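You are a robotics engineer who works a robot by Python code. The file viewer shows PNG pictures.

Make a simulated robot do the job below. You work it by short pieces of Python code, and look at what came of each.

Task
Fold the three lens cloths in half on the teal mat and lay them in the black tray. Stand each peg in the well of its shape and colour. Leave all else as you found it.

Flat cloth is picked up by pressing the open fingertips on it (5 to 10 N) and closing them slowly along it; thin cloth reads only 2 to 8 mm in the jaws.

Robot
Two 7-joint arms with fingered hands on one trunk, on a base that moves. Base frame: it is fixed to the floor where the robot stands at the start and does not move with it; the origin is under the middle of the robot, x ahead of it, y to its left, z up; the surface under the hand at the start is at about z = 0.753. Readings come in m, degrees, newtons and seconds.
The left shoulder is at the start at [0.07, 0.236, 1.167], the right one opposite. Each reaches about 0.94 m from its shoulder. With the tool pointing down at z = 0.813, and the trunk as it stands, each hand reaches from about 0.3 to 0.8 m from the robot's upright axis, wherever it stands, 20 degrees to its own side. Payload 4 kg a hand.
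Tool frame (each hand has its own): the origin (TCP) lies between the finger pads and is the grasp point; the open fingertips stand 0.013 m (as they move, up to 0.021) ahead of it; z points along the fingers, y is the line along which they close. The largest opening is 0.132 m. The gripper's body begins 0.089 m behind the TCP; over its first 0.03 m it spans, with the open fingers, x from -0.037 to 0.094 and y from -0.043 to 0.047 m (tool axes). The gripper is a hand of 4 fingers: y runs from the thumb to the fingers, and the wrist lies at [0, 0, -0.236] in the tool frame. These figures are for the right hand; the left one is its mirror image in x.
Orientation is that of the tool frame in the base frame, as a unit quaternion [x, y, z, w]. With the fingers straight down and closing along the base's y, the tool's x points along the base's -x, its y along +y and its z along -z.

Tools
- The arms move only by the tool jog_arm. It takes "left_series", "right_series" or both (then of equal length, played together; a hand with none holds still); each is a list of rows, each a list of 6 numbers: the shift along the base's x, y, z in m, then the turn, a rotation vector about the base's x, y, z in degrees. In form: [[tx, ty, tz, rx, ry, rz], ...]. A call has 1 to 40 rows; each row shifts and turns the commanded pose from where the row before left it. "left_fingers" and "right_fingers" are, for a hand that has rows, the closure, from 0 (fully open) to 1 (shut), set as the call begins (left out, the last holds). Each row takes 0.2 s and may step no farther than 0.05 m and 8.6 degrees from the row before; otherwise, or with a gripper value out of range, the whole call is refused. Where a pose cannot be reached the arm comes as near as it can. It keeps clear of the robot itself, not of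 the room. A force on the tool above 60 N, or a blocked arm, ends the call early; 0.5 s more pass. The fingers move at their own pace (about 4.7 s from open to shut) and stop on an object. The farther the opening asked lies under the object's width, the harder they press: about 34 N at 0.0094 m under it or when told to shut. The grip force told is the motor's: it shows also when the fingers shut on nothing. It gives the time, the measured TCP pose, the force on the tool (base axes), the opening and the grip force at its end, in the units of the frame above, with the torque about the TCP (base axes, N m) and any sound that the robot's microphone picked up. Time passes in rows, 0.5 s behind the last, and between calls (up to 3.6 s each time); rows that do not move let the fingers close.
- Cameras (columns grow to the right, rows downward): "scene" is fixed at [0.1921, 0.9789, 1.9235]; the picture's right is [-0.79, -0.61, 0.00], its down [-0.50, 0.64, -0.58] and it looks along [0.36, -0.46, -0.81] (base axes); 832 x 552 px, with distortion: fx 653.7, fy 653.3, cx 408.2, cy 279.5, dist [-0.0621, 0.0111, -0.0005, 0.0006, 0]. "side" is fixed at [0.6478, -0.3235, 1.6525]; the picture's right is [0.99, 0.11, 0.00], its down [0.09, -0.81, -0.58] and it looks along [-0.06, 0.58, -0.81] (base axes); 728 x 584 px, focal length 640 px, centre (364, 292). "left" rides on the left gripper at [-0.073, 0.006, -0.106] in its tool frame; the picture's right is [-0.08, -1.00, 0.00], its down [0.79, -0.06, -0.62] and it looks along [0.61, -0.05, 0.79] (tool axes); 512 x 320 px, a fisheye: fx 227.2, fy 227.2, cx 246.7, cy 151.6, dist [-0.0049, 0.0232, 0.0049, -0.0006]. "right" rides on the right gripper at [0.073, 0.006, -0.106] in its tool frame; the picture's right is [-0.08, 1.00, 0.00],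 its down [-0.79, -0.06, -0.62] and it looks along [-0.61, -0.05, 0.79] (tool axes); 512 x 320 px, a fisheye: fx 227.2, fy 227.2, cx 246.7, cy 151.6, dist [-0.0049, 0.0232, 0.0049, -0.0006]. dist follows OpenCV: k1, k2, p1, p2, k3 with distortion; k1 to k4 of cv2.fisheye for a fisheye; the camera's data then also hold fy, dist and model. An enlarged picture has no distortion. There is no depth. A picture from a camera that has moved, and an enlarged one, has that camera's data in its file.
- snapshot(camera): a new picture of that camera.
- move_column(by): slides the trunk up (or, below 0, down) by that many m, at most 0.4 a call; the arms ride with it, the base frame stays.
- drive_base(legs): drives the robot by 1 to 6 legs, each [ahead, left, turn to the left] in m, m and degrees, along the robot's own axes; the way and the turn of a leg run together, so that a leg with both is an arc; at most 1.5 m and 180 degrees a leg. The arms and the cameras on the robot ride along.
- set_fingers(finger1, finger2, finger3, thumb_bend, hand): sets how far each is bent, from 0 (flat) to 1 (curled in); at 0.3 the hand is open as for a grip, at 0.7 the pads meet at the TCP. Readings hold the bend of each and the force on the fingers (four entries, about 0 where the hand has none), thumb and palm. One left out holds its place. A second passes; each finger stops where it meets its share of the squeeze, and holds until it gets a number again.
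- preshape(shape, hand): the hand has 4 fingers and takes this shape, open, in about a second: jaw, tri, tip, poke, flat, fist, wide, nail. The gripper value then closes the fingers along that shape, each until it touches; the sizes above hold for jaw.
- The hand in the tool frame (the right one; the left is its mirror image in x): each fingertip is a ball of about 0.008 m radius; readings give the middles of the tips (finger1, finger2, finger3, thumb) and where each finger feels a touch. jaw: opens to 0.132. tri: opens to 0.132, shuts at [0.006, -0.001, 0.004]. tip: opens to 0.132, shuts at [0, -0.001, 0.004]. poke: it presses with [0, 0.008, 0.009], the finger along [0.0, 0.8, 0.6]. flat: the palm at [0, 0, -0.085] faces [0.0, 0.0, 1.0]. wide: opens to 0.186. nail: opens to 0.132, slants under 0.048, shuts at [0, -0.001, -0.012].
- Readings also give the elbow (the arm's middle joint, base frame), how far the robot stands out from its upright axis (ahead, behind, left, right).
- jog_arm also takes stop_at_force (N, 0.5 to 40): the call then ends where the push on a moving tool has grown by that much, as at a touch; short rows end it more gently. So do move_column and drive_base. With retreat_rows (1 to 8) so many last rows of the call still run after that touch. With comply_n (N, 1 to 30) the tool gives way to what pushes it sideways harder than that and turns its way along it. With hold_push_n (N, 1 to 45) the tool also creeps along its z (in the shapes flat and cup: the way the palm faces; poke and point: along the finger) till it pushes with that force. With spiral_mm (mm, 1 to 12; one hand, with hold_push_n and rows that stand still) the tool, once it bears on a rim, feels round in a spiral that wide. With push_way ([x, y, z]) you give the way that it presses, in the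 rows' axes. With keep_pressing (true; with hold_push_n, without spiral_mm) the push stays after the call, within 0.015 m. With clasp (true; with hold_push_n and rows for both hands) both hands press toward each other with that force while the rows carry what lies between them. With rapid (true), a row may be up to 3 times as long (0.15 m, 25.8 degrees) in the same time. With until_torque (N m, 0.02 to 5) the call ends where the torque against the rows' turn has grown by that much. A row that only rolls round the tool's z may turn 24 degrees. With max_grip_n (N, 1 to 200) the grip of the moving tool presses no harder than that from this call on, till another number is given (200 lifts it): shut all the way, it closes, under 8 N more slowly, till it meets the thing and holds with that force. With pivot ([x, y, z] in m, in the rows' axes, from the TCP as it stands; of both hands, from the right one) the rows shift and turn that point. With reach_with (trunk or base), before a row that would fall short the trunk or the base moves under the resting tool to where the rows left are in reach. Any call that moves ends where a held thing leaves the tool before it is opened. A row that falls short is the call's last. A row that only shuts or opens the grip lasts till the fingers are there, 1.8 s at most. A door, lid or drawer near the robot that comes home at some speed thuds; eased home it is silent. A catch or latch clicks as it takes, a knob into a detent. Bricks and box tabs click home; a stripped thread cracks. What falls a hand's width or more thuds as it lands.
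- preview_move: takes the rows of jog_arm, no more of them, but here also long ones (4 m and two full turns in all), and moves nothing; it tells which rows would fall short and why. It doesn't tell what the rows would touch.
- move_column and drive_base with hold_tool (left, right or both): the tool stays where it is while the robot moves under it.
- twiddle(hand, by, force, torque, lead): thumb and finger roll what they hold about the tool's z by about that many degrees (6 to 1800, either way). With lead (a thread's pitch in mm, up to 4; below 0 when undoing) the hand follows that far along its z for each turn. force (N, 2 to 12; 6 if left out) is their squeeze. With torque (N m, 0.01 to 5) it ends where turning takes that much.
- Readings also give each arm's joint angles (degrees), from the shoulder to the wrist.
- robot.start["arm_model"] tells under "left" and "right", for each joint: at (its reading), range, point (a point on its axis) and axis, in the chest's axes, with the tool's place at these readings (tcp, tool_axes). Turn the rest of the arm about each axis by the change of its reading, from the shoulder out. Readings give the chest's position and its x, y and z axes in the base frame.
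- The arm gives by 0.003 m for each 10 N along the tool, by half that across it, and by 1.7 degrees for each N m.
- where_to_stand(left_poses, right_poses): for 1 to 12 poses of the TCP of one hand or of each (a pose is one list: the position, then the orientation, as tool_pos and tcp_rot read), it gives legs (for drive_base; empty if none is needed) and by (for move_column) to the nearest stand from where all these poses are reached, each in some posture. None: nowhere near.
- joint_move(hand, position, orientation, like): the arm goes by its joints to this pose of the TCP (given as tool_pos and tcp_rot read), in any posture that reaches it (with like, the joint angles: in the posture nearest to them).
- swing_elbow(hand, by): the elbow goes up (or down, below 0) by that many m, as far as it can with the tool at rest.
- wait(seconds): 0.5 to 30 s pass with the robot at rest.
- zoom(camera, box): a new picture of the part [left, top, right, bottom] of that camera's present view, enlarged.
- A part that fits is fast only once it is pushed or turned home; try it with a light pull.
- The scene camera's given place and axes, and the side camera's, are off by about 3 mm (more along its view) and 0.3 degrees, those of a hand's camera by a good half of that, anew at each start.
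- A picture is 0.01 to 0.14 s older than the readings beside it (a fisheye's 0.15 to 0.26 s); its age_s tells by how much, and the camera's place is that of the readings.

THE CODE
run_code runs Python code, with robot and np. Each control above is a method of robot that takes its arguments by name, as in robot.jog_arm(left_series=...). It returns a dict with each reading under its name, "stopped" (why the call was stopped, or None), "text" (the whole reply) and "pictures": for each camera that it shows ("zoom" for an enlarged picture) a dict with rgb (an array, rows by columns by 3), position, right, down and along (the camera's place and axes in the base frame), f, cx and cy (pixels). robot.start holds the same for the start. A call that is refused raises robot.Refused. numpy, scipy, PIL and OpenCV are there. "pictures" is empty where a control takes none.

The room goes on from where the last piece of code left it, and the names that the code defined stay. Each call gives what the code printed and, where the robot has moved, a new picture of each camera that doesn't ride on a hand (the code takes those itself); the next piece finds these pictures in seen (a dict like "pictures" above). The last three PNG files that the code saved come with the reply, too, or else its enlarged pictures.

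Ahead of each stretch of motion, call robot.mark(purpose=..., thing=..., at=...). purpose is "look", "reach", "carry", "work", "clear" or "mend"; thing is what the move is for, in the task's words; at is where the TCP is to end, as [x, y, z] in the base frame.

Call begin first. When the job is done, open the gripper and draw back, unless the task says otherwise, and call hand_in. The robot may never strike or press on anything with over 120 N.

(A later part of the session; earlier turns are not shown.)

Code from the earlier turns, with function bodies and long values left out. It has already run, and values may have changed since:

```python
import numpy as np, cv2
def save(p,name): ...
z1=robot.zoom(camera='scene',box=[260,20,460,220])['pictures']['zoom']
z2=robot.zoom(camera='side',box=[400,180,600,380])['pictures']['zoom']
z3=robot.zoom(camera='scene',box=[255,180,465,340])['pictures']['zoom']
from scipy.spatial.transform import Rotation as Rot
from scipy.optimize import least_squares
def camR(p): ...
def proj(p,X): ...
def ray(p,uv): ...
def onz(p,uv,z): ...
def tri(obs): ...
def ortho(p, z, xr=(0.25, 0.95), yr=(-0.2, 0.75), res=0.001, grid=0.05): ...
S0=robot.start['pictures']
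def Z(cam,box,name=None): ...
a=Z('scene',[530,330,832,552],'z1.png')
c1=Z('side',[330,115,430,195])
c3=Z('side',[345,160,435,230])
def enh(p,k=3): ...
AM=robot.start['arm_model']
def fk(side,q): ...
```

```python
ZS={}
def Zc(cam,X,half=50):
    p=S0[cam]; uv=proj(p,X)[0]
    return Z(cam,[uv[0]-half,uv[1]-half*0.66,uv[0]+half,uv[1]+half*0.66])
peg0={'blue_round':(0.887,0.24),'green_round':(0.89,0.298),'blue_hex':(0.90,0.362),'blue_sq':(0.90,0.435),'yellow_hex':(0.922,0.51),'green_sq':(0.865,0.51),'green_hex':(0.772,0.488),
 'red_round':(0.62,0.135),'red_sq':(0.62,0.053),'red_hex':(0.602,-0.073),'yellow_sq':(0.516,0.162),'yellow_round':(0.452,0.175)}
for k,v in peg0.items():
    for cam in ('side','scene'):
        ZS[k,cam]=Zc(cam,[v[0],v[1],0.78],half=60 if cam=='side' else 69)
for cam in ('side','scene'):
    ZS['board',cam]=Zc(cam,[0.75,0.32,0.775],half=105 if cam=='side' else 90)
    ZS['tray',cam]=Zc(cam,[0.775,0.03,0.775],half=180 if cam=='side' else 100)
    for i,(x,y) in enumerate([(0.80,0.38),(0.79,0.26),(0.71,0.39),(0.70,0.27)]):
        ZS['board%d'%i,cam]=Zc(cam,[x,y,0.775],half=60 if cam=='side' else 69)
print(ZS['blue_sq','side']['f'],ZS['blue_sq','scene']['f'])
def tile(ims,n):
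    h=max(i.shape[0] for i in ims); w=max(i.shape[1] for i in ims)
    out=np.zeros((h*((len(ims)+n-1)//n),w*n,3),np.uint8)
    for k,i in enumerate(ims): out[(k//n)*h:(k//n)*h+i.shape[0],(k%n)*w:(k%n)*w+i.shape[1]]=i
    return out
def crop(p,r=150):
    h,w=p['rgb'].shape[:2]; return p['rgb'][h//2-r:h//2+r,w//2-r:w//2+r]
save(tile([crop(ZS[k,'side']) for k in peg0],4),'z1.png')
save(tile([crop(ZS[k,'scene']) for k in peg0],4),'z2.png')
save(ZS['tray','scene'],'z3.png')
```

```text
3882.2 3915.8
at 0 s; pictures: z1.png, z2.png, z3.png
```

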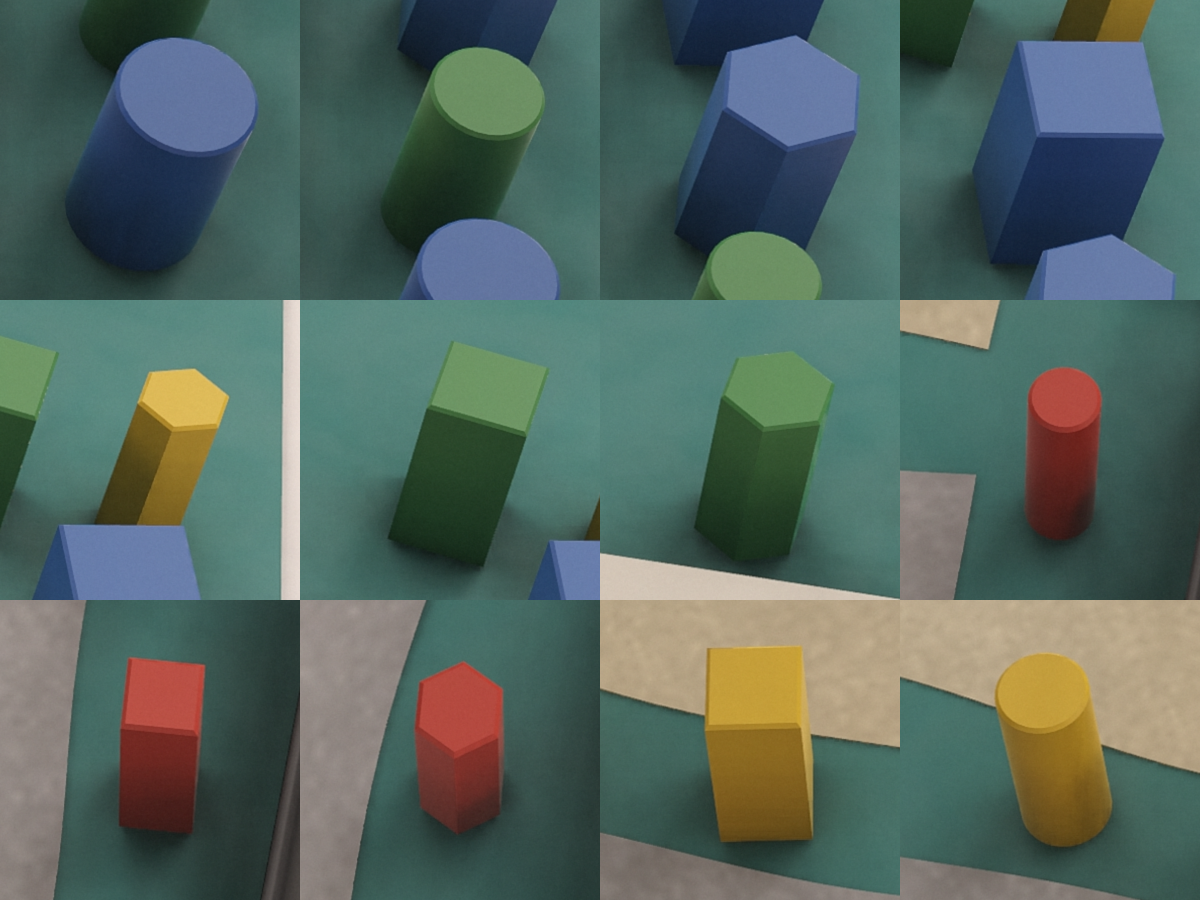

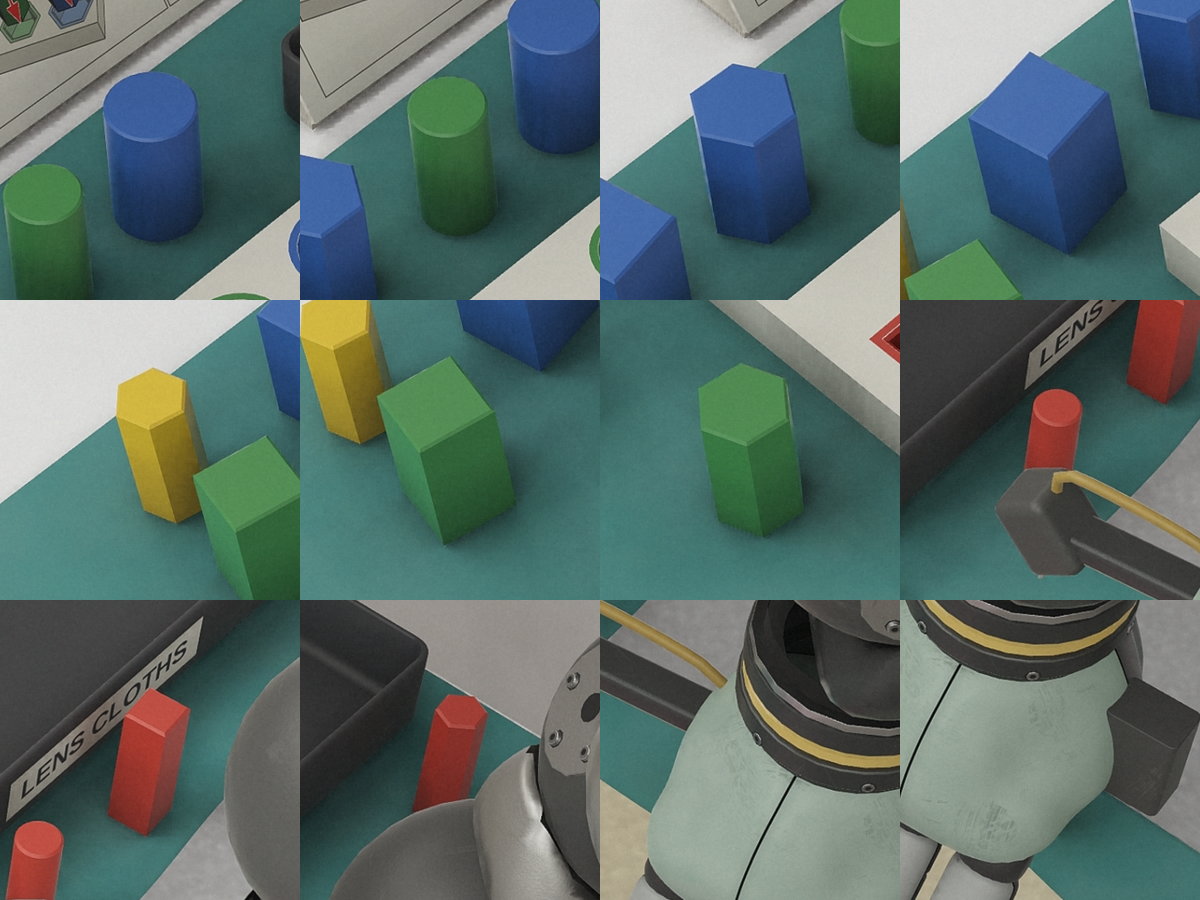

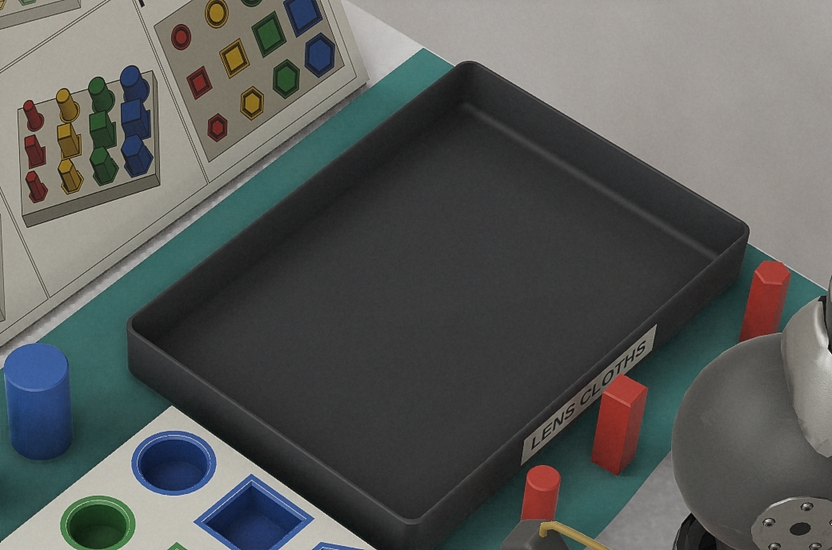

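```python
def cuv(p,u,v,r=150):
    h,w=p['rgb'].shape[:2]; return (u+w//2-r,v+h//2-r)
tops={'blue_round':((188,95),(150,104)),'green_round':((189,91),(147,104)),'blue_sq':((190,87),(140,104)),'green_sq':((189,87),(137,103)),'green_hex':((177,89),(143,101)),'red_round':((165,98),(157,106)),'red_sq':((165,94),(157,109)),'red_hex':((161,107),(161,113))}
for k,(u,v) in tops.items():
    print(k,tri([(ZS[k,'side'],cuv(ZS[k,'side'],*u)),(ZS[k,'scene'],cuv(ZS[k,'scene'],*v))]))
t=ZS['tray','scene']
print(onz(t,[[128,325],[468,61],[749,232],[412,521]],0.783))
save(ZS['tray','side'],'z1.png')
def mask_cloth(im,name):
    h=cv2.cvtColor(cv2.GaussianBlur(im,(0,0),0.8),cv2.COLOR_RGB2LAB).astype(float)
    return h
def outline(p,seed,z=0.754,res=0.001,xr=(0.28,0.70),yr=(-0.16,0.80)):
    im=ortho(p,z,xr,yr,res,grid=0); g=cv2.GaussianBlur(im,(0,0),1).astype(float)
    m=((g[...,0]-g[...,1])/(g[...,0]+g[...,1]+1)>-0.09).astype(np.uint8)
    m=cv2.morphologyEx(m,cv2.MORPH_OPEN,np.ones((3,3),np.uint8))
    return m,im
ms=[]
for cam in ('scene','side','right','left'):
    m,im=outline(S0[cam],None); ms.append(m)
base=ortho(S0['side'],0.754,(0.28,0.70),(-0.16,0.80),0.001)
for m,c in zip(ms,[(255,0,0),(0,0,255),(255,255,0),(0,255,0)]):
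    cs,_=cv2.findContours(m,cv2.RETR_LIST,cv2.CHAIN_APPROX_NONE); cv2.drawContours(base,[c_ for c_ in cs if len(c_)>200],-1,c,1)
save(cv2.resize(base,None,fx=1.5,fy=1.5),'z2.png')
```

```text
blue_round (array([0.8882672 , 0.2393115 , 0.80707771]), array([0.00203994, 0.00203994]))
green_round (array([0.89172368, 0.29775459, 0.80740209]), array([0.00202085, 0.00202085]))
blue_sq (array([0.90293139, 0.43501726, 0.80721616]), array([0.00193391, 0.00193391]))
green_sq (array([0.86897968, 0.50994951, 0.80692299]), array([0.00190011, 0.00190011]))
green_hex (array([0.77467448, 0.48682687, 0.80761515]), array([0.00124608, 0.00124608]))
red_round (array([0.62136504, 0.13520473, 0.80628525]), array([0.00187746, 0.00187746]))
red_sq (array([0.62088882, 0.0551198 , 0.80659746]), array([0.00210807, 0.00210807]))
red_hex (array([ 0.60230409, -0.07139466,  0.80412619]), array([0.00234069, 0.00234069]))
[[ 0.8789564   0.16767063  0.783     ]
 [ 0.85035635 -0.13379874  0.783     ]
 [ 0.63589506 -0.11254758  0.783     ]
 [ 0.66754564  0.18630756  0.783     ]]
at 0 s; pictures: z1.png, z2.png
```

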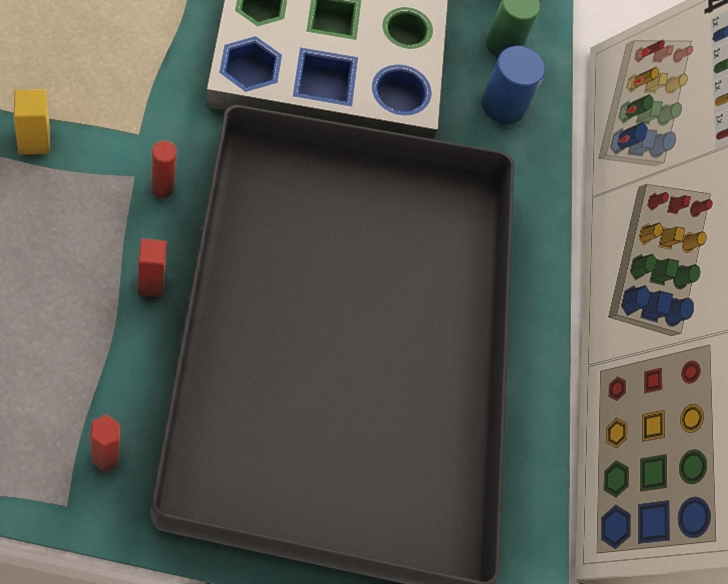

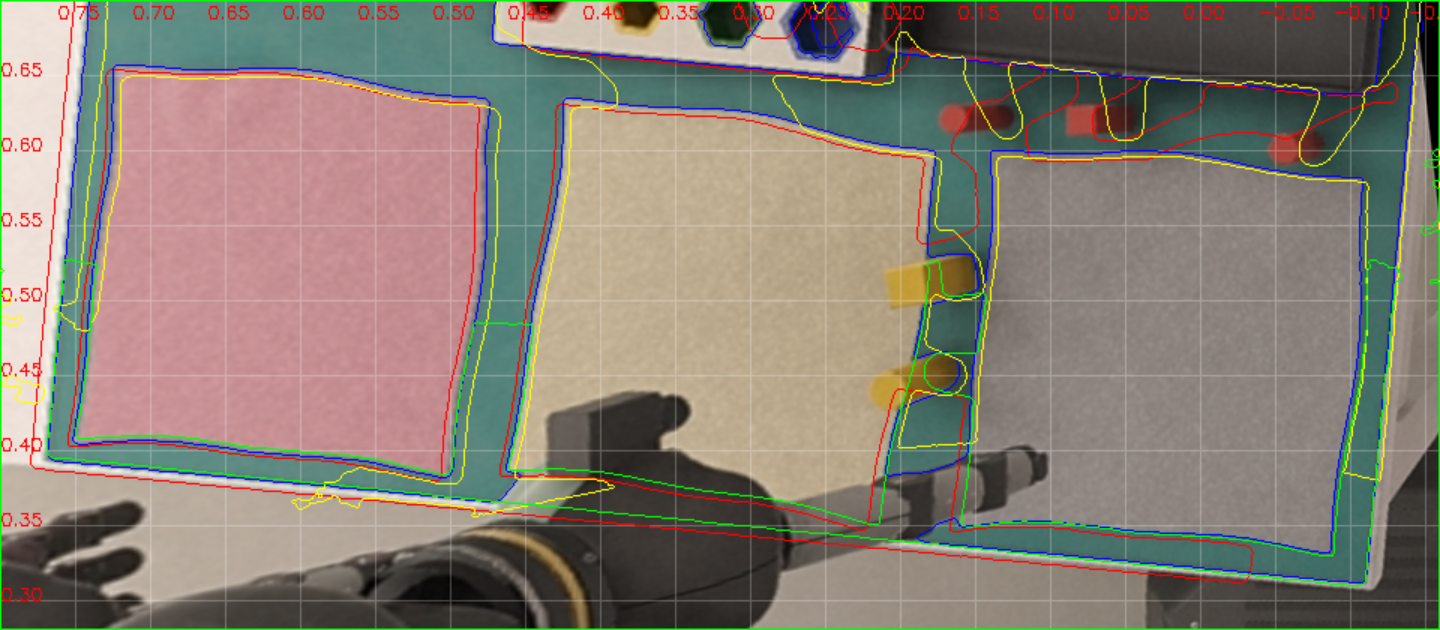

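```python
def Rtool(yaw=0,pitch=0,roll=0):
    # yaw 0: thumb ahead (+x), fingers toward the robot; pitch>0: wrist leans toward the robot
    R0=np.array([[0,-1,0],[-1,0,0],[0,0,-1]],float)
    return (Rot.from_euler('z',yaw,degrees=True)*Rot.from_euler('y',-pitch,degrees=True)*Rot.from_euler('x',roll,degrees=True)).as_matrix()@R0
print(Rtool(0,30))
def ik(side,P,R,base,q0,zc=1.167,w0=0.0004):
    Rb=Rot.from_euler('z',base[2],degrees=True).as_matrix(); Pc=Rb.T@(np.array(P)-[base[0],base[1],zc]); Rc=Rb.T@R
    rg=np.array(AM[side]['range']); mid=rg.mean(1); hw=(rg[:,1]-rg[:,0])/2
    def f(q):
        p,r,_=fk(side,q); return np.r_[(p-Pc)*10,Rot.from_matrix(r@Rc.T).as_rotvec(),0.02*((q-mid)/hw)**3]
    s=least_squares(f,np.clip(q0,rg[:,0]+.5,rg[:,1]-.5),bounds=(rg[:,0],rg[:,1]),x_scale=50,max_nfev=60)
    p,r,pts=fk(side,s.x)
    return s.x,np.linalg.norm(p-Pc),np.min(np.minimum(s.x-rg[:,0],rg[:,1]-s.x)),Rb@pts[3]+[base[0],base[1],zc]
CL={'pink':(0.521,0.613,-5.5),'yellow':(0.494,0.320,-8.3),'grey':(0.470,0.026,-4.6),'tray':(0.76,0.026,-5.7)}
def cpos(name,u,v,z):
    x,y,a=CL[name]; a=np.radians(a); return np.array([x+u*np.cos(a)-v*np.sin(a),y+u*np.sin(a)+v*np.cos(a),z])
def test(base,names,zc=1.167):
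    for n in names:
        ps=[(0,0.774,0),(0.11,0.89,10),(0.0,0.775,30)] if n!='tray' else [(0.08,0.92,25),(-0.04,0.78,30)]
        for side,v in (('left',0.085),('right',-0.085)):
            q=np.array([60,60,-60,100,-30,30,0.]) ; q=np.array(AM['right']['at']) if side=='right' else np.array([100,30,80,100,30,30,0.])
            out=[]
            for u,z,pi in ps:
                q,e,m,el=ik(side,cpos(n,u,v,z),Rtool(CL[n][2],pi),base,q,zc); out.append('e%.3f m%.0f q%s el%s'%(e,m,np.round(q).astype(int),np.round(el,2)))
            print(n,side,' | '.join(out))
test((0.08,0.58,-5),['pink'])
test((0.13,0.25,-10),['tray','yellow','grey'])
```

```text
[[ 0.        -0.8660254  0.5      ]
 [-1.         0.         0.       ]
 [ 0.        -0.5       -0.8660254]]
pink left e0.012 m0 q[114 -23 147 111  61   8  13] el[0.46 0.66 1.28] | e0.010 m0 q[127 -23 147 100  61  20  24] el[0.43 0.66 1.34] | e0.011 m0 q[103 -23 147 135  79 -53 -36] el[0.48 0.66 1.22]
pink right e0.000 m22 q[ 101    9 -118  105  -62    4    5] el[0.47 0.28 1.22] | e0.000 m21 q[ 115    8 -118   97  -63   12   -2] el[0.44 0.29 1.3 ] | e0.000 m15 q[ 103   -3 -125  121  -69  -32   34] el[0.47 0.35 1.23]
tray left e0.003 m0 q[ 95 -23 111   2  76  28 110] el[0.54 0.3  1.19] | e0.015 m0 q[ 81 -23 130   2  79  48 110] el[0.53 0.3  1.1 ]
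tray right e0.000 m21 q[ 104   26 -109   71  -63   -1  -48] el[ 0.45 -0.17  1.23] | e0.000 m26 q[ 79  44 -95 101 -58 -33 -46] el[ 0.38 -0.26  1.11]
yellow left e0.007 m0 q[118 -23 147 135  53  -8  -5] el[0.51 0.3  1.3 ] | e0.007 m0 q[137 -23 147 128  51   7   3] el[0.45 0.31 1.39] | e0.017 m0 q[108 -23 147 144  62 -44 -23] el[0.53 0.29 1.24]
yellow right e0.000 m21 q[ 101   -2 -116  112  -62    1   20] el[ 0.5  -0.01  1.22] | e0.000 m22 q[ 118    0 -114  106  -62   11   13] el[ 0.47 -0.02  1.32] | e0.000 m1 q[ 104  -22 -122  123  -76  -26   54] el[0.48 0.11 1.23]
grey left e0.111 m0 q[ 84 -23 147  58  84  16  63] el[0.53 0.29 1.11] | e0.106 m0 q[106 -23 147  65  84  16  61] el[0.53 0.29 1.23] | e0.117 m0 q[ 92 -23 147  91  84  -6  12] el[0.54 0.29 1.16]
grey right e0.000 m15 q[ 100   52 -120  128  -69   -8  -22] el[ 0.34 -0.29  1.19] | e0.000 m15 q[ 118   48 -121  121  -69    3  -25] el[ 0.34 -0.27  1.27] | e0.001 m0 q[ 28  66 -52 144 -75 -54 -38] el[ 0.19 -0.32  1.03]
at 0 s; pictures: none, as the robot has not moved
```

```python
def test(base,names,zc=1.167):
    print('BASE',base,zc)
    for n in names:
        ps=[(0,0.774,0),(0.11,0.89,10),(0.0,0.775,25)] if n!='tray' else [(0.08,0.92,25),(-0.04,0.78,30)]
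        for side,v in (('left',0.085),('right',-0.085)):
            q=np.array([100,20,-110,100,-60,0,0.])
            out=[]
            for u,z,pi in ps:
                q,e,m,el=ik(side,cpos(n,u,v,z),Rtool(CL[n][2],pi),base,q,zc); out.append('e%.3f m%.0f q%s el%s'%(e,m,np.round(q).astype(int),np.round(el,2)))
            print(n,side,' | '.join(out))
test((0.05,0.55,0),['pink'])
test((0.11,0.24,-12),['tray','yellow','grey'])
test((0.11,0.24,-12),['tray','yellow','grey'],1.25)
test((0.07,0.18,-10),['tray','yellow','grey'])
```

```text
BASE (0.05, 0.55, 0) 1.167
pink left e0.000 m20 q[ 100   30 -120  107  -64    2  -20] el[0.43 0.93 1.21] | e0.000 m20 q[ 113   26 -119   97  -64   10  -25] el[0.42 0.91 1.28] | e0.000 m19 q[  92   39 -114  125  -64  -36  -14] el[0.41 0.98 1.17]
pink right e0.000 m22 q[ 100   10 -118  101  -62    5    5] el[0.46 0.28 1.22] | e0.000 m21 q[ 114    9 -119   92  -63   13   -2] el[0.44 0.29 1.3 ] | e0.000 m18 q[ 102    2 -123  115  -66  -24   27] el[0.46 0.33 1.23]
BASE (0.11, 0.24, -12) 1.167
tray left e0.000 m16 q[ 103   -2 -112   50  -68    3  -29] el[0.55 0.34 1.23] | e0.000 m18 q[  90    7 -111   83  -66  -27   -7] el[0.57 0.39 1.16]
tray right e0.000 m21 q[ 102   18 -108   60  -63    2  -52] el[ 0.44 -0.15  1.23] | e0.000 m26 q[ 80  38 -95  95 -58 -31 -47] el[ 0.37 -0.25  1.11]
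yellow left e0.000 m11 q[ 100   54 -121  133  -69  -11  -10] el[0.5  0.67 1.19] | e0.000 m14 q[ 120   51 -122  127  -70    1  -14] el[0.49 0.66 1.28] | e0.007 m0 q[ 72  59 -96 144 -84 -43  -2] el[0.47 0.69 1.1 ]
yellow right e0.000 m18 q[ 100   -5 -115  105  -63    3   16] el[ 0.47 -0.02  1.22] | e0.000 m19 q[ 117   -4 -114   99  -62   13    9] el[ 0.44 -0.02  1.31] | e0.000 m6 q[ 103  -17 -119  117  -71  -22   40] el[0.46 0.06 1.22]
grey left e0.000 m22 q[ 100   -1 -116  106  -62    3   23] el[0.55 0.35 1.22] | e0.000 m22 q[ 117    1 -116  101  -62   13   16] el[0.53 0.37 1.32] | e0.000 m7 q[ 104  -16 -121  115  -71  -19   48] el[0.51 0.27 1.23]
grey right e0.000 m17 q[ 101   45 -120  123  -67   -6  -22] el[ 0.34 -0.28  1.2 ] | e0.000 m17 q[ 117   41 -120  115  -67    4  -25] el[ 0.33 -0.26  1.28] | e0.000 m5 q[  84   58 -109  139  -66  -43  -24] el[ 0.27 -0.32  1.14]
BASE (0.11, 0.24, -12) 1.25
tray left e0.000 m17 q[  89   -2 -100   44  -67  -13  -38] el[0.55 0.34 1.24] | e0.000 m21 q[ 56  10 -73  74 -63 -59 -45] el[0.52 0.43 1.07]
tray right e0.000 m23 q[ 90  19 -99  57 -61  -9 -58] el[ 0.44 -0.16  1.24] | e0.000 m33 q[ 57  36 -76  87 -51 -41 -68] el[ 0.34 -0.23  1.1 ]
yellow left e0.000 m18 q[  80   53 -113  124  -66  -22  -19] el[0.5  0.66 1.2 ] | e0.000 m16 q[ 104   52 -118  123  -68  -11  -18] el[0.51 0.66 1.29] | e0.000 m9 q[ 35  65 -77 135 -55 -63 -42] el[0.39 0.73 1.11]
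yellow right e0.000 m18 q[  85   -5 -116   97  -65   -7    8] el[ 0.47 -0.02  1.21] | e0.000 m18 q[ 104   -5 -115   95  -64    2    6] el[ 0.47 -0.02  1.32] | e0.000 m8 q[  84  -15 -122  106  -74  -36   31] el[0.47 0.04 1.2 ]
grey left e0.000 m20 q[  86   -1 -117   97  -64   -7   15] el[0.55 0.35 1.21] | e0.000 m20 q[ 105    0 -117   97  -64    2   13] el[0.55 0.36 1.33] | e0.000 m9 q[  87  -14 -124  105  -74  -31   40] el[0.52 0.28 1.21]
grey right e0.000 m19 q[  84   45 -115  115  -65  -16  -30] el[ 0.34 -0.28  1.21] | e0.000 m19 q[ 102   42 -116  112  -65   -7  -29] el[ 0.35 -0.27  1.3 ] | e0.000 m16 q[ 44  61 -79 128 -54 -54 -53] el[ 0.2  -0.32  1.11]
BASE (0.07, 0.18, -10) 1.167
tray left e0.000 m17 q[ 100    0 -110   42  -67    3  -40] el[0.51 0.31 1.22] | e0.000 m20 q[  87   15 -105   82  -64  -29  -20] el[0.52 0.4  1.14]
tray right e0.000 m20 q[ 100    8 -108   46  -64    4  -53] el[ 0.43 -0.14  1.22] | e0.000 m25 q[ 81  29 -97  87 -59 -30 -43] el[ 0.38 -0.26  1.11]
yellow left e0.000 m13 q[  99   61 -118  125  -71   -8  -27] el[0.41 0.65 1.18] | e0.000 m13 q[ 119   56 -121  117  -71    2  -29] el[0.42 0.63 1.26] | e0.000 m3 q[ 66  76 -91 141 -64 -43 -34] el[0.34 0.71 1.12]
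yellow right e0.000 m10 q[  98  -13 -114   91  -65    8   12] el[ 0.44 -0.02  1.2 ] | e0.000 m10 q[ 114  -13 -114   83  -64   17    5] el[ 0.42 -0.02  1.29] | e0.000 m2 q[  99  -21 -116  103  -73  -19   32] el[0.43 0.03 1.21]
grey left e0.000 m22 q[ 101    8 -118  109  -62    2   14] el[0.52 0.36 1.22] | e0.000 m21 q[ 116    8 -118  102  -63   11    7] el[0.49 0.37 1.31] | e0.000 m16 q[ 104   -6 -124  121  -68  -24   40] el[0.5  0.28 1.24]
grey right e0.000 m19 q[ 101   35 -120  118  -65   -3  -15] el[ 0.36 -0.29  1.21] | e0.000 m19 q[ 116   32 -120  109  -65    6  -20] el[ 0.35 -0.27  1.29] | e0.000 m10 q[  94   40 -119  134  -66  -41   -6] el[ 0.34 -0.32  1.17]
at 0 s; pictures: none, as the robot has not moved
```

```python
from scipy.interpolate import PchipInterpolator, CubicSpline
from scipy.spatial.transform import Slerp
ST=dict(robot.start)
def upd(r):
    global ST; ST=dict(ST); ST.update({k:v for k,v in r.items()}); return r
def cur(s): return np.array(ST[s+'_tool_pos'],float),Rot.from_quat(ST[s+'_tcp_rot']).as_matrix()
def ypr(R):
    R0=np.array([[0,-1,0],[-1,0,0],[0,0,-1]],float); e=Rot.from_matrix(R@R0.T).as_euler('ZYX',degrees=True); return np.array([e[0],-e[1],e[2]])
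def show(sides=('left','right')):
    print('t',ST['clock'],'stopped',ST.get('stopped'),'base',ST['robot x, y, heading'],'chest',ST['chest position'])
    for s in sides:
        p,R=cur(s); print(' ',s,np.round(p,4),'ypr',np.round(ypr(R),1),'F',ST[s+'_force'],'gap',ST[s+'_finger_gap'],'grip',ST[s+'_gripper_force'],'ff',ST[s+'_finger forces'],'q',ST[s+'_joint angles'])
def to_rows(p0,R0,poses):
    rows=[]
    for p,R in poses:
        rows.append([float(v) for v in np.r_[p-p0,np.degrees(Rot.from_matrix(R@R0.T).as_rotvec())]]); p0,R0=p,R
    return rows
def plan(keys,v=0.04,w=7.5,n=None,ease=(True,True)):
    # keys: {side:[(pos,R),...]} same count per side; flowing path from the present pose
    K={s:[cur(s)]+[(np.array(p,float),R) for p,R in k] for s,k in keys.items()}
    m=len(next(iter(K.values())))
    seg=[max(max(np.linalg.norm(k[i+1][0]-k[i][0])/v,np.degrees(Rot.from_matrix(k[i+1][1]@k[i][1].T).magnitude())/w) for k in K.values())+1e-3 for i in range(m-1)]
    T=np.r_[0,np.cumsum(seg)]
    N=n or int(np.ceil(T[-1]+1.0*ease[0]+1.0*ease[1]))
    while True:
        wt=np.ones(N)
        if ease[0]: wt*=np.minimum(1,(np.arange(N)+1)/2.6)
        if ease[1]: wt*=np.minimum(1,(np.arange(N)[::-1]+1)/3.0)
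        u=np.cumsum(wt)/wt.sum()*T[-1]; u[-1]=T[-1]; out={}
        for s,k in K.items():
            P=PchipInterpolator(T,np.array([a for a,_ in k]))(u)
            rv=np.array([Rot.from_matrix(b@k[0][1].T).as_rotvec() for _,b in k]); Rs=Rot.from_rotvec(PchipInterpolator(T,rv)(u)).as_matrix()@k[0][1]
            out[s]=to_rows(*k[0],list(zip(P,Rs)))
        A=np.vstack(list(out.values()))
        if np.linalg.norm(A[:,:3],axis=1).max()<0.049 and np.linalg.norm(A[:,3:],axis=1).max()<8.5: break
        N+=1
    return {s+'_series':r for s,r in out.items()}
def jog(**k):
    r=robot.jog_arm(**k); upd(r); return r
def prev(rows): 
    r=robot.preview_move(**rows); print(r['text']); return r
def snap(c): return robot.snapshot(camera=c)['pictures'][c]
def big(p,k=2): return cv2.resize(p['rgb'],None,fx=k,fy=k,interpolation=cv2.INTER_CUBIC)
robot.mark(purpose='reach',thing='pink lens cloth',at=[0.522,0.613,0.775])
r=upd(robot.drive_base(legs=[[0.067,0.517,-0.3]])); print(r['text']); show()
Rp=Rtool(-5.5)
rows=plan({'left':[([0.530,0.698,0.87],Rp)],'right':[([0.5145,0.528,0.87],Rp)]})
print(len(rows['left_series'])); prev(rows)
```

```text
clock: 3.3
left_tool_pos: [0.4783, 0.8894, 0.9904]
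left_tcp_rot: [0.008, 1.0, 0.0, 0.001]
left_force: [0.1, 0.2, 0.1]
left_moment: [-0.03, 0.0, 0.0]
left_finger_gap: 0.1319
left_gripper_force: 0.1
left_shape: jaw
left_bend: [0.3, 0.3, 0.3, 0.3]
left_finger forces: [0.1, 0.1, 0.0, 0.0, 0.0, 0.0]
left_fingertips: [[-0.0229, 0.0729, 0.0049], [-0.0001, 0.0738, 0.0049], [0.0231, 0.0732, 0.0041], [-0.0001, -0.0754, 0.0043]]
left_joint angles: [-10.7, 132.6, 11.1, 125.4, -60.4, 31.0, -128.3]
left_elbow: [0.216, 0.999, 1.3971]
right_tool_pos: [0.5509, 0.5416, 1.0881]
right_tcp_rot: [-0.002, 1.0, -0.003, -0.003]
right_force: [0.1, 0.0, -0.2]
right_moment: [-0.02, 0.02, 0.0]
right_finger_gap: 0.1319
right_gripper_force: 0.0
right_shape: jaw
right_bend: [0.3, 0.3, 0.3, 0.3]
right_finger forces: [0.0, 0.0, 0.0, 0.0, 0.0, 0.1]
right_fingertips: [[0.0236, 0.0746, 0.0055], [0.0, 0.0736, 0.005], [-0.0229, 0.0736, 0.0053], [0.0002, -0.075, 0.004]]
right_joint angles: [138.2, 2.1, -112.9, 89.5, -70.4, 48.4, 85.4]
right_elbow: [0.3789, 0.292, 1.419]
trunk travel left (down, up): [-0.646, 0.294]
robot x, y, heading: [0.0655, 0.5121, -0.7]
stands out: [0.53, 0.29, 0.57, 0.3]
chest position: [0.0719, 0.5125, 1.1667]
chest axes: [[1.0, -0.0051, -0.0026], [0.0051, 1.0, -0.0001], [0.0026, 0.0, 1.0]]
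t 3.3 stopped None base [0.0655, 0.5121, -0.7] chest [0.0719, 0.5125, 1.1667]
  left [0.4783 0.8894 0.9904] ypr [-90.9  -0.    0.1] F [0.1, 0.2, 0.1] gap 0.1319 grip 0.1 ff [0.1, 0.1, 0.0, 0.0, 0.0, 0.0] q [-10.7, 132.6, 11.1, 125.4, -60.4, 31.0, -128.3]
  right [0.5509 0.5416 1.0881] ypr [-89.8   0.3  -0.3] F [0.1, 0.0, -0.2] gap 0.1319 grip 0.0 ff [0.0, 0.0, 0.0, 0.0, 0.0, 0.1] q [138.2, 2.1, -112.9, 89.5, -70.4, 48.4, 85.4]
14
every row is in reach
left fingertips at the last pose, as now bent (base frame): [[0.458, 0.729, 0.865], [0.456, 0.706, 0.865], [0.454, 0.684, 0.865], [0.605, 0.692, 0.866]]
right fingertips at the last pose, as now bent (base frame): [[0.437, 0.514, 0.866], [0.44, 0.536, 0.866], [0.442, 0.559, 0.866], [0.588, 0.522, 0.867]]
at 3 s; pictures: scene, side
```

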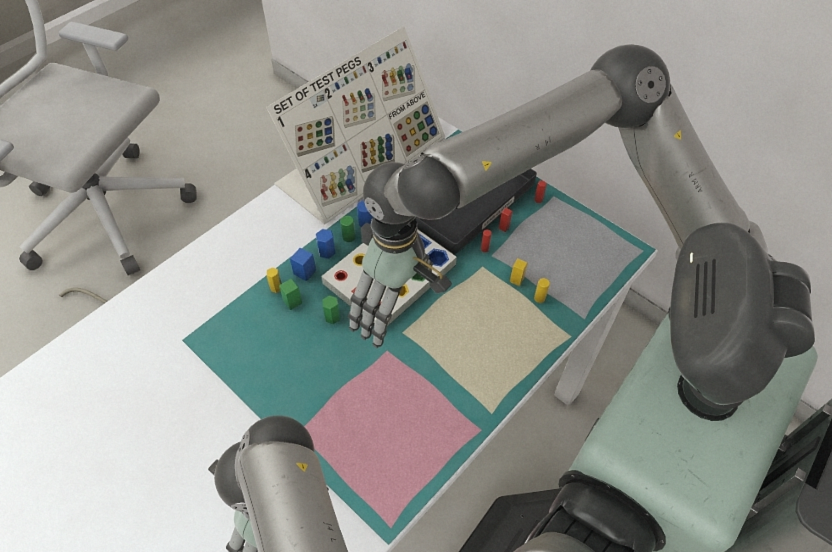

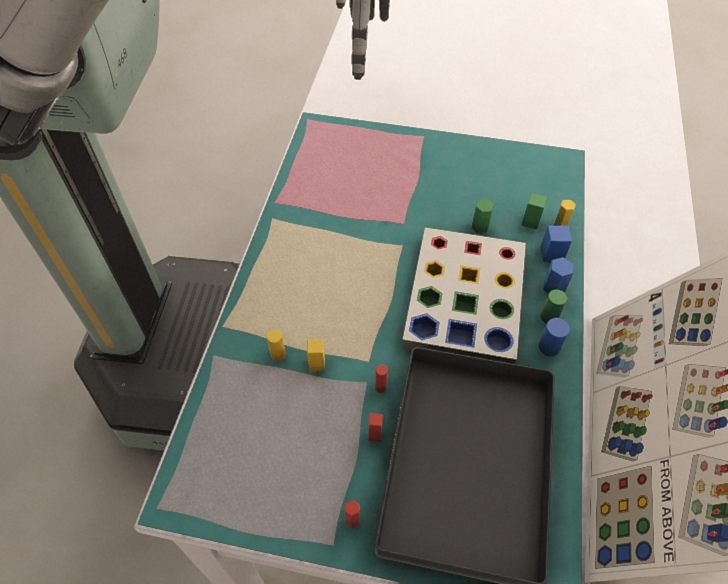

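```python
S1=dict(seen)
for k in ('yellow_sq','yellow_round','red_round','red_sq','red_hex'):
    ZS[k,'scene']=Zc('scene',[*peg0[k],0.78],half=69)
HC=[('right',snap('right')),('left',snap('left'))]
robot.mark(purpose='reach',thing='pink lens cloth',at=[0.530,0.698,0.775])
rows=plan({'left':[([0.530,0.698,0.84],Rp)],'right':[([0.5145,0.528,0.84],Rp)]})
r=jog(**rows,left_fingers=0.62,right_fingers=0.62); show(); print(ST['left_fingertips'],ST['right_fingertips'])
l=snap('left'); rr=snap('right'); HC+=[('left',l),('right',rr)]
save(tile([big(l,1.5),big(rr,1.5)],1),'z1.png')
save(tile([ortho(p,0.754,(0.33,0.73),(0.40,0.82),0.0008) for p in (l,rr)],2),'z2.png')
```

```text
t 7.3 stopped None base [0.0655, 0.5123, -0.7] chest [0.0729, 0.5135, 1.1674]
  left [0.5298 0.6997 0.8398] ypr [-5.6 -0.2 -0.2] F [-0.1, 0.0, 0.0] gap 0.0493 grip 0.0 ff [0.0, 0.0, 0.1, 0.0, 0.1, 0.0] q [-60.2, 146.5, 47.8, 119.1, -57.0, 10.2, -15.9]
  right [0.5137 0.5292 0.8401] ypr [-5.8 -0.1  0.1] F [-0.6, 0.0, 0.0] gap 0.0508 grip 0.1 ff [0.0, 0.0, 0.1, 0.0, 0.0, 0.0] q [122.4, -2.1, -130.1, 107.7, -42.3, 19.8, 22.0]
[[-0.0227, 0.032, 0.0051], [-0.0001, 0.0319, 0.0043], [0.0228, 0.0313, 0.0055], [-0.0004, -0.0341, 0.0035]] [[0.0234, 0.0328, 0.0059], [0.0, 0.0331, 0.0044], [-0.023, 0.033, 0.0051], [0.0004, -0.0339, 0.0028]]
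at 7 s; pictures: scene, side, z1.png, z2.png
```

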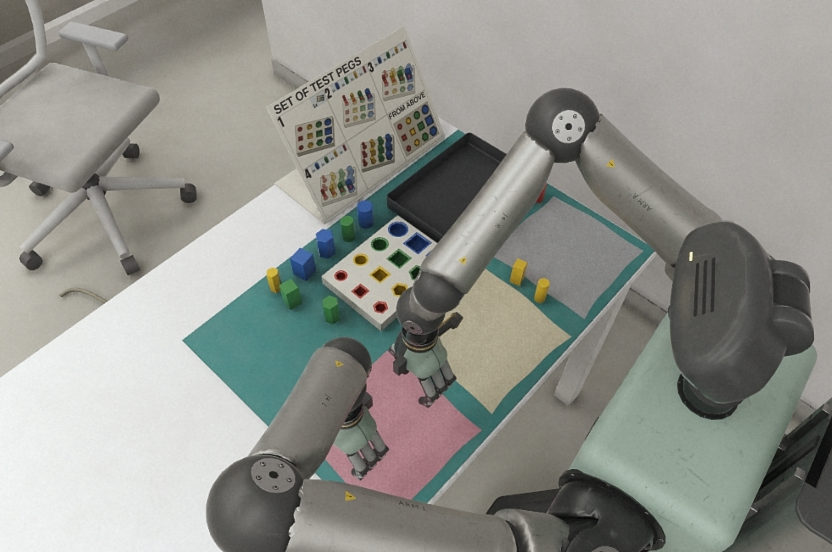

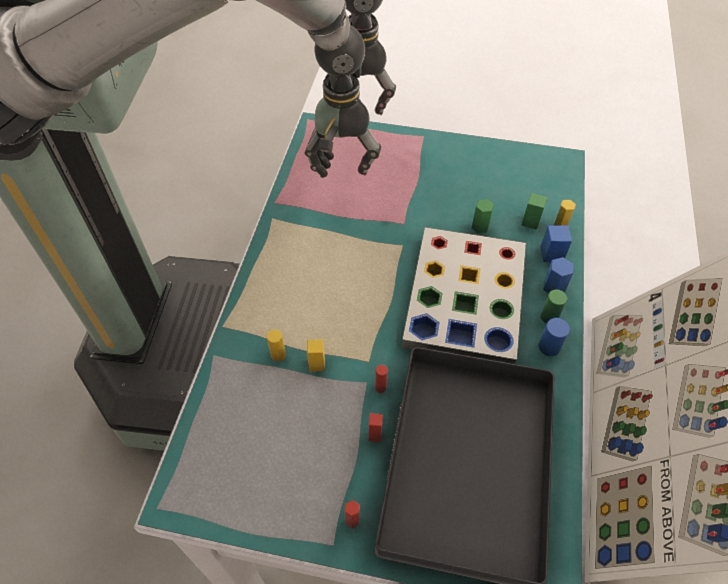

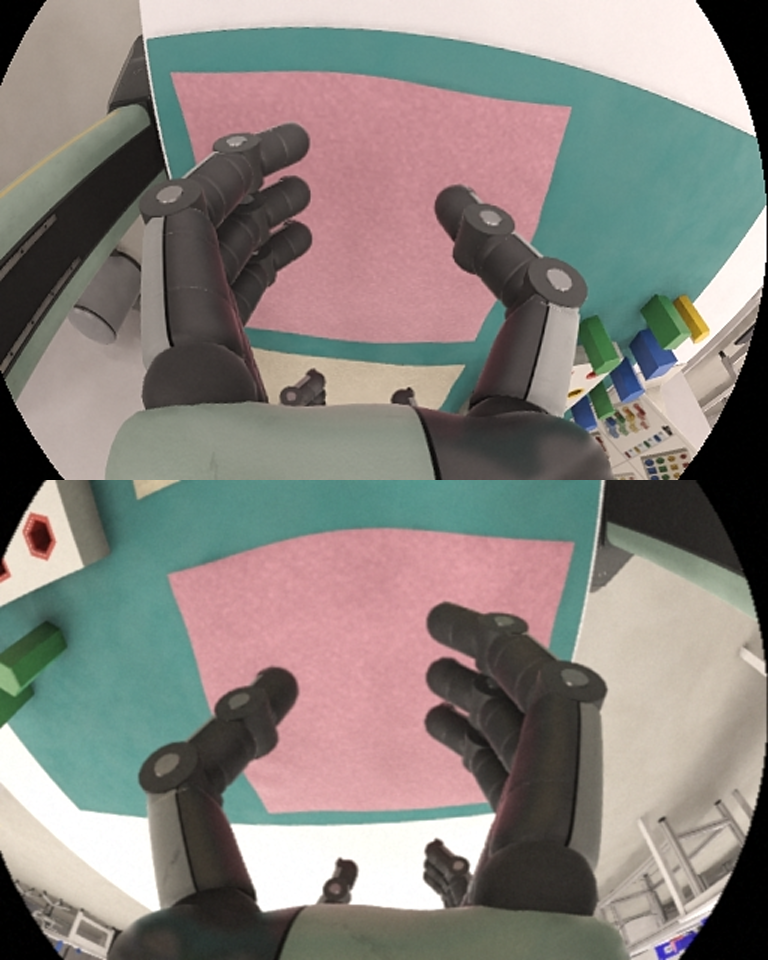

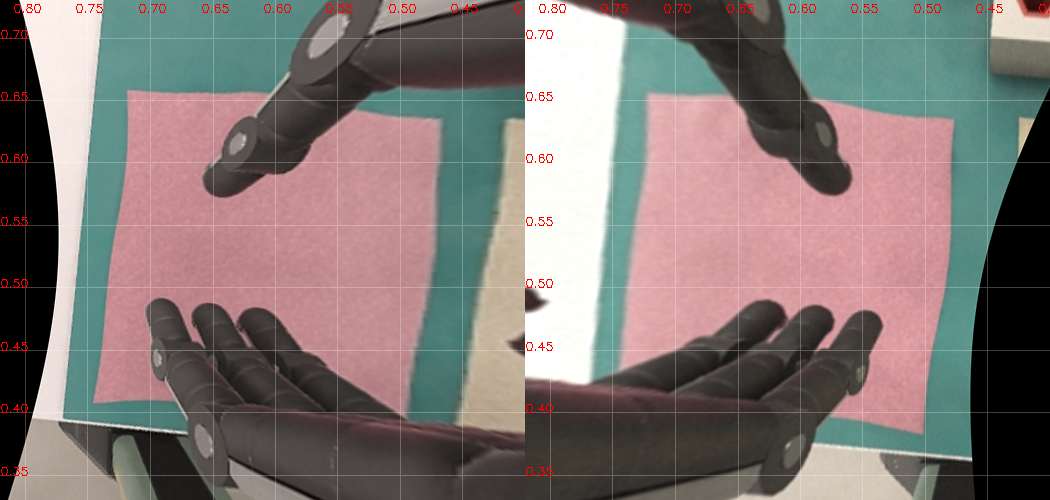

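```python
def fkw(side,q,base=None,zc=None):
    if base is None: base=ST['robot x, y, heading']
    c=np.array(ST['chest position']); Rb=np.array(ST['chest axes']).T
    p,R,pts=fk(side,q); return Rb@p+c,Rb@R,pts@Rb.T+c
qa=np.array(ST['left_joint angles']); print(fkw('left',qa)[0])
qb=np.array([qa[0]+180,180-qa[1],qa[2]-180,*qa[3:]]); print(fkw('left',qb)[0])
for t in np.linspace(0,1,11):
    p,R,pts=fkw('left',qa+(qb-qa)*t); print(round(t,1),np.round(p,3),np.round(R[:,2],2),'elbow',np.round(pts[3],2))
r=robot.preview_move(left_series=[[0.12,-0.12,0.05,0,-25,0]]); print(r['text'])
r=robot.preview_move(left_series=[[0.2,-0.3,0.05,0,-25,0]],right_series=[[0.2,-0.3,0.05,0,-25,0]]); print(r['text'])
```

```text
[0.5275233  0.6982615  0.84201463]
[0.52750392 0.69819009 0.84199326]
0.0 [0.528 0.698 0.842] [ 0. -0. -1.] elbow [0.41 0.92 1.3 ]
0.1 [0.555 0.842 0.889] [ 0.1   0.08 -0.99] elbow [0.34 0.98 1.34]
0.2 [0.534 0.939 0.91 ] [ 0.15  0.06 -0.99] elbow [0.25 1.03 1.34]
0.3 [0.502 0.973 0.892] [ 0.18 -0.05 -0.98] elbow [0.19 1.07 1.29]
0.4 [0.488 0.943 0.854] [ 0.21 -0.23 -0.95] elbow [0.16 1.09 1.23]
0.5 [0.494 0.865 0.823] [ 0.19 -0.42 -0.89] elbow [0.17 1.09 1.16]
0.6 [0.504 0.766 0.813] [ 0.12 -0.55 -0.82] elbow [0.22 1.08 1.12]
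0.7 [0.503 0.677 0.818] [ 0.01 -0.59 -0.81] elbow [0.29 1.05 1.11]
0.8 [0.494 0.628 0.822] [-0.09 -0.51 -0.86] elbow [0.36 1.02 1.14]
0.9 [0.497 0.634 0.823] [-0.1  -0.3  -0.95] elbow [0.41 0.97 1.21]
1.0 [0.528 0.698 0.842] [ 0. -0. -1.] elbow [0.41 0.92 1.3 ]
left hand would fall short: row 1 (row 1: joint 1, 2 at its end (1 is at the shoulder); short by 0.134 m and 18.0 degrees; the last pose is in reach with the trunk moved by -0.1 m; with reach_with the robot looks for a place from which the rows are in reach)
left fingertips at the last pose, as now bent (base frame): [[0.625, 0.605, 0.873], [0.623, 0.582, 0.872], [0.621, 0.56, 0.871], [0.683, 0.576, 0.901]]
left hand would fall short: row 1 (row 1: joint 1, 2 at its end (1 is at the shoulder); short by 0.337 m and 23.0 degrees; the last pose is in reach with the trunk moved by -0.1 m; with reach_with the robot looks for a place from which the rows are in reach)
left fingertips at the last pose, as now bent (base frame): [[0.705, 0.425, 0.873], [0.703, 0.402, 0.872], [0.701, 0.38, 0.871], [0.763, 0.396, 0.901]]
right fingertips at the last pose, as now bent (base frame): [[0.684, 0.21, 0.871], [0.686, 0.232, 0.872], [0.688, 0.255, 0.873], [0.745, 0.226, 0.902]]
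at 7 s; pictures: scene, side
```

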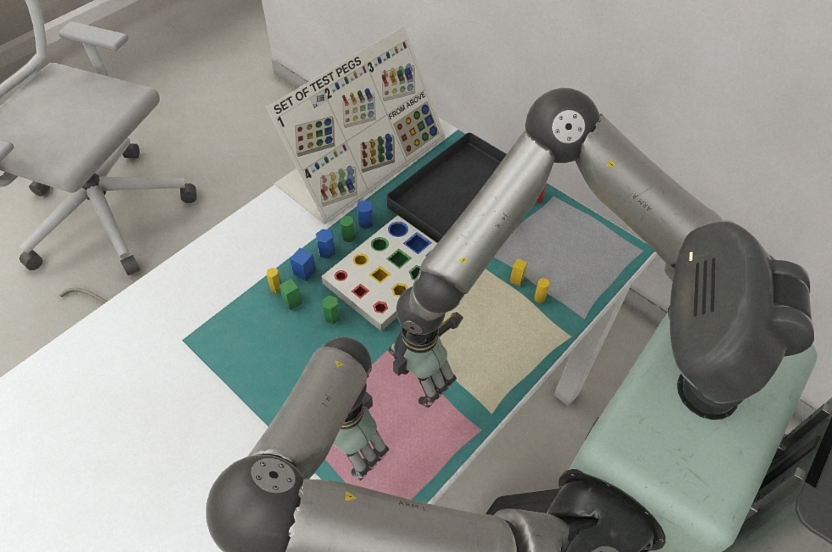

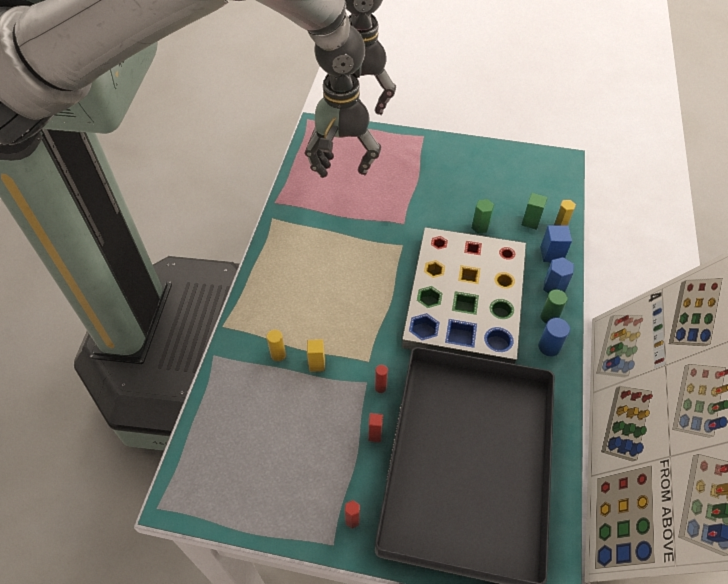

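```python
robot.mark(purpose='reach',thing='pink lens cloth',at=[0.531,0.693,0.85])
try:
    r=upd(robot.joint_move(hand='left',position=[0.531,0.693,0.85],orientation=list(Rot.from_matrix(Rp).as_quat()),like=[112,32,-128,115,-58,5,-18])); print(r['text'][:300]); show()
except robot.Refused as e: print('REFUSED',e)
```

```text
REFUSED it found no way there; nothing moved
at 7 s; pictures: scene, side
```

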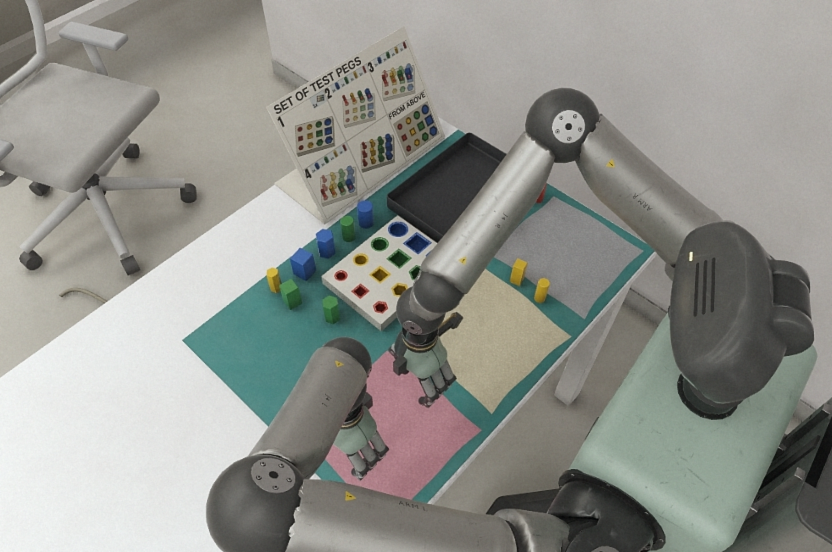

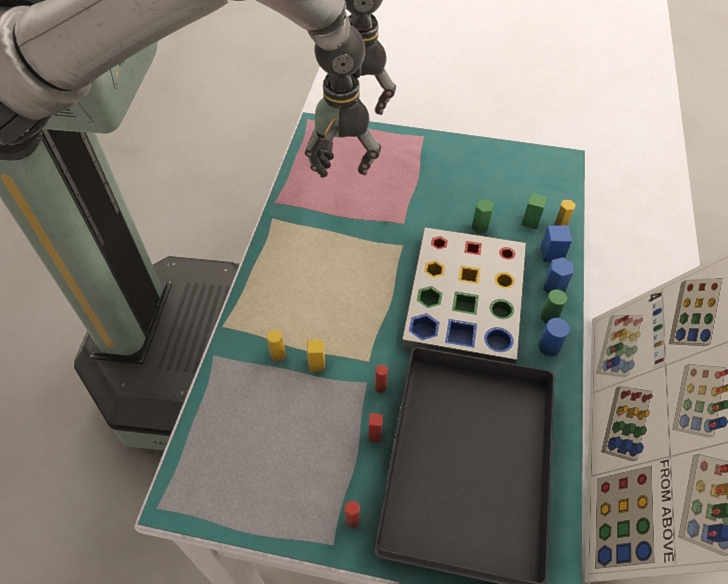

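```python
def ikw(side,P,R,q0,w=0.002):
    rg=np.array(AM[side]['range']); q0=np.array(q0,float)
    def f(q):
        p,r,_=fkw(side,q); return np.r_[(p-P)*10,Rot.from_matrix(r@R.T).as_rotvec(),w*np.radians(q-q0)]
    s=least_squares(f,np.clip(q0,rg[:,0]+1,rg[:,1]-1),bounds=(rg[:,0],rg[:,1]),x_scale=50); return s.x,np.linalg.norm(s.fun[:3])/10
def jpath(side,qa,qb):
    P=[fkw(side,qa+(qb-qa)*t) for t in np.linspace(0,1,21)]; a,b=P[0][0],P[-1][0]
    d=[np.linalg.norm(p-(a+np.clip((p-a)@(b-a)/((b-a)@(b-a)+1e-9),0,1)*(b-a))) for p,_,_ in P]
    return dict(dev=round(max(d),3),zmin=round(min(p[2] for p,_,_ in P),3),ymin=round(min(p[1] for p,_,_ in P),3),tilt=round(max(np.degrees(np.arccos(-R[2,2])) for _,R,_ in P)))
qe,e=ikw('left',np.array([0.531,0.693,0.84]),Rp,[112,32,-128,115,-58,5,-18]); print(np.round(qe),e)
for P in ([0.50,0.80,0.87],[0.48,0.85,0.87],[0.45,0.90,0.87]):
    qm,e=ikw('left',np.array(P),Rp,[105,55,-120,115,-65,0,-30]); print(P,np.round(qm),e,jpath('left',qa,qm),jpath('left',qm,qe))
```

```text
[ 116.   34. -127.  118.  -61.    9.  -17.] 1.981604128277846e-08
code15:10: RuntimeWarning: invalid value encountered in arccos
  return dict(dev=round(max(d),3),zmin=round(min(p[2] for p,_,_ in P),3),ymin=round(min(p[1] for p,_,_ in P),3),tilt=round(max(np.degrees(np.arccos(-R[2,2])) for _,R,_ in P)))
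Traceback (most recent call last):
  File "code15", line 13, in <module>
    qm,e=ikw('left',np.array(P),Rp,[105,55,-120,115,-65,0,-30]); print(P,np.round(qm),e,jpath('left',qa,qm),jpath('left',qm,qe))
                                                                                        ~~~~~^^^^^^^^^^^^^^
  File "code15", line 10, in jpath
    return dict(dev=round(max(d),3),zmin=round(min(p[2] for p,_,_ in P),3),ymin=round(min(p[1] for p,_,_ in P),3),tilt=round(max(np.degrees(np.arccos(-R[2,2])) for _,R,_ in P)))
                                                                                                                       ~~~~~^^^^^^^^^^^^^^^^^^^^^^^^^^^^^^^^^^^^^^^^^^^^^^^^^^^^
ValueError: cannot convert float NaN to integer
at 7 s; pictures: none, as the robot has not moved
```

```python
def jpath(side,qa,qb):
    P=[fkw(side,qa+(qb-qa)*t) for t in np.linspace(0,1,21)]; a,b=P[0][0],P[-1][0]
    d=[np.linalg.norm(p-(a+np.clip((p-a)@(b-a)/((b-a)@(b-a)+1e-9),0,1)*(b-a))) for p,_,_ in P]
    return dict(dev=round(float(max(d)),3),zmin=round(float(min(p[2] for p,_,_ in P)),3),ymin=round(float(min(p[1] for p,_,_ in P)),3),tilt=round(max(np.degrees(np.arccos(np.clip(-R[2,2],-1,1))) for _,R,_ in P)))
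for P in ([0.50,0.80,0.87],[0.48,0.85,0.87],[0.45,0.90,0.87]):
    qm,e=ikw('left',np.array(P),Rp,[105,55,-120,115,-65,0,-30]); print(P,np.round(qm),e,jpath('left',qa,qm),jpath('left',qm,qe))
```

```text
[0.5, 0.8, 0.87] [ 115.   58. -118.  124.  -77.    7.  -31.] 5.578446354806118e-08 {'dev': 0.216, 'zmin': 0.831, 'ymin': 0.698, 'tilt': 20} {'dev': 0.004, 'zmin': 0.84, 'ymin': 0.693, 'tilt': 0}
[0.48, 0.85, 0.87] [ 117.   68. -119.  126.  -81.    6.  -39.] 8.78921485237637e-08 {'dev': 0.189, 'zmin': 0.837, 'ymin': 0.698, 'tilt': 15} {'dev': 0.011, 'zmin': 0.84, 'ymin': 0.693, 'tilt': 0}
[0.45, 0.9, 0.87] [ 126.   78. -128.  127.  -84.    5.  -48.] 3.019317150098369e-07 {'dev': 0.174, 'zmin': 0.842, 'ymin': 0.698, 'tilt': 18} {'dev': 0.028, 'zmin': 0.84, 'ymin': 0.693, 'tilt': 2}
at 7 s; pictures: none, as the robot has not moved
```

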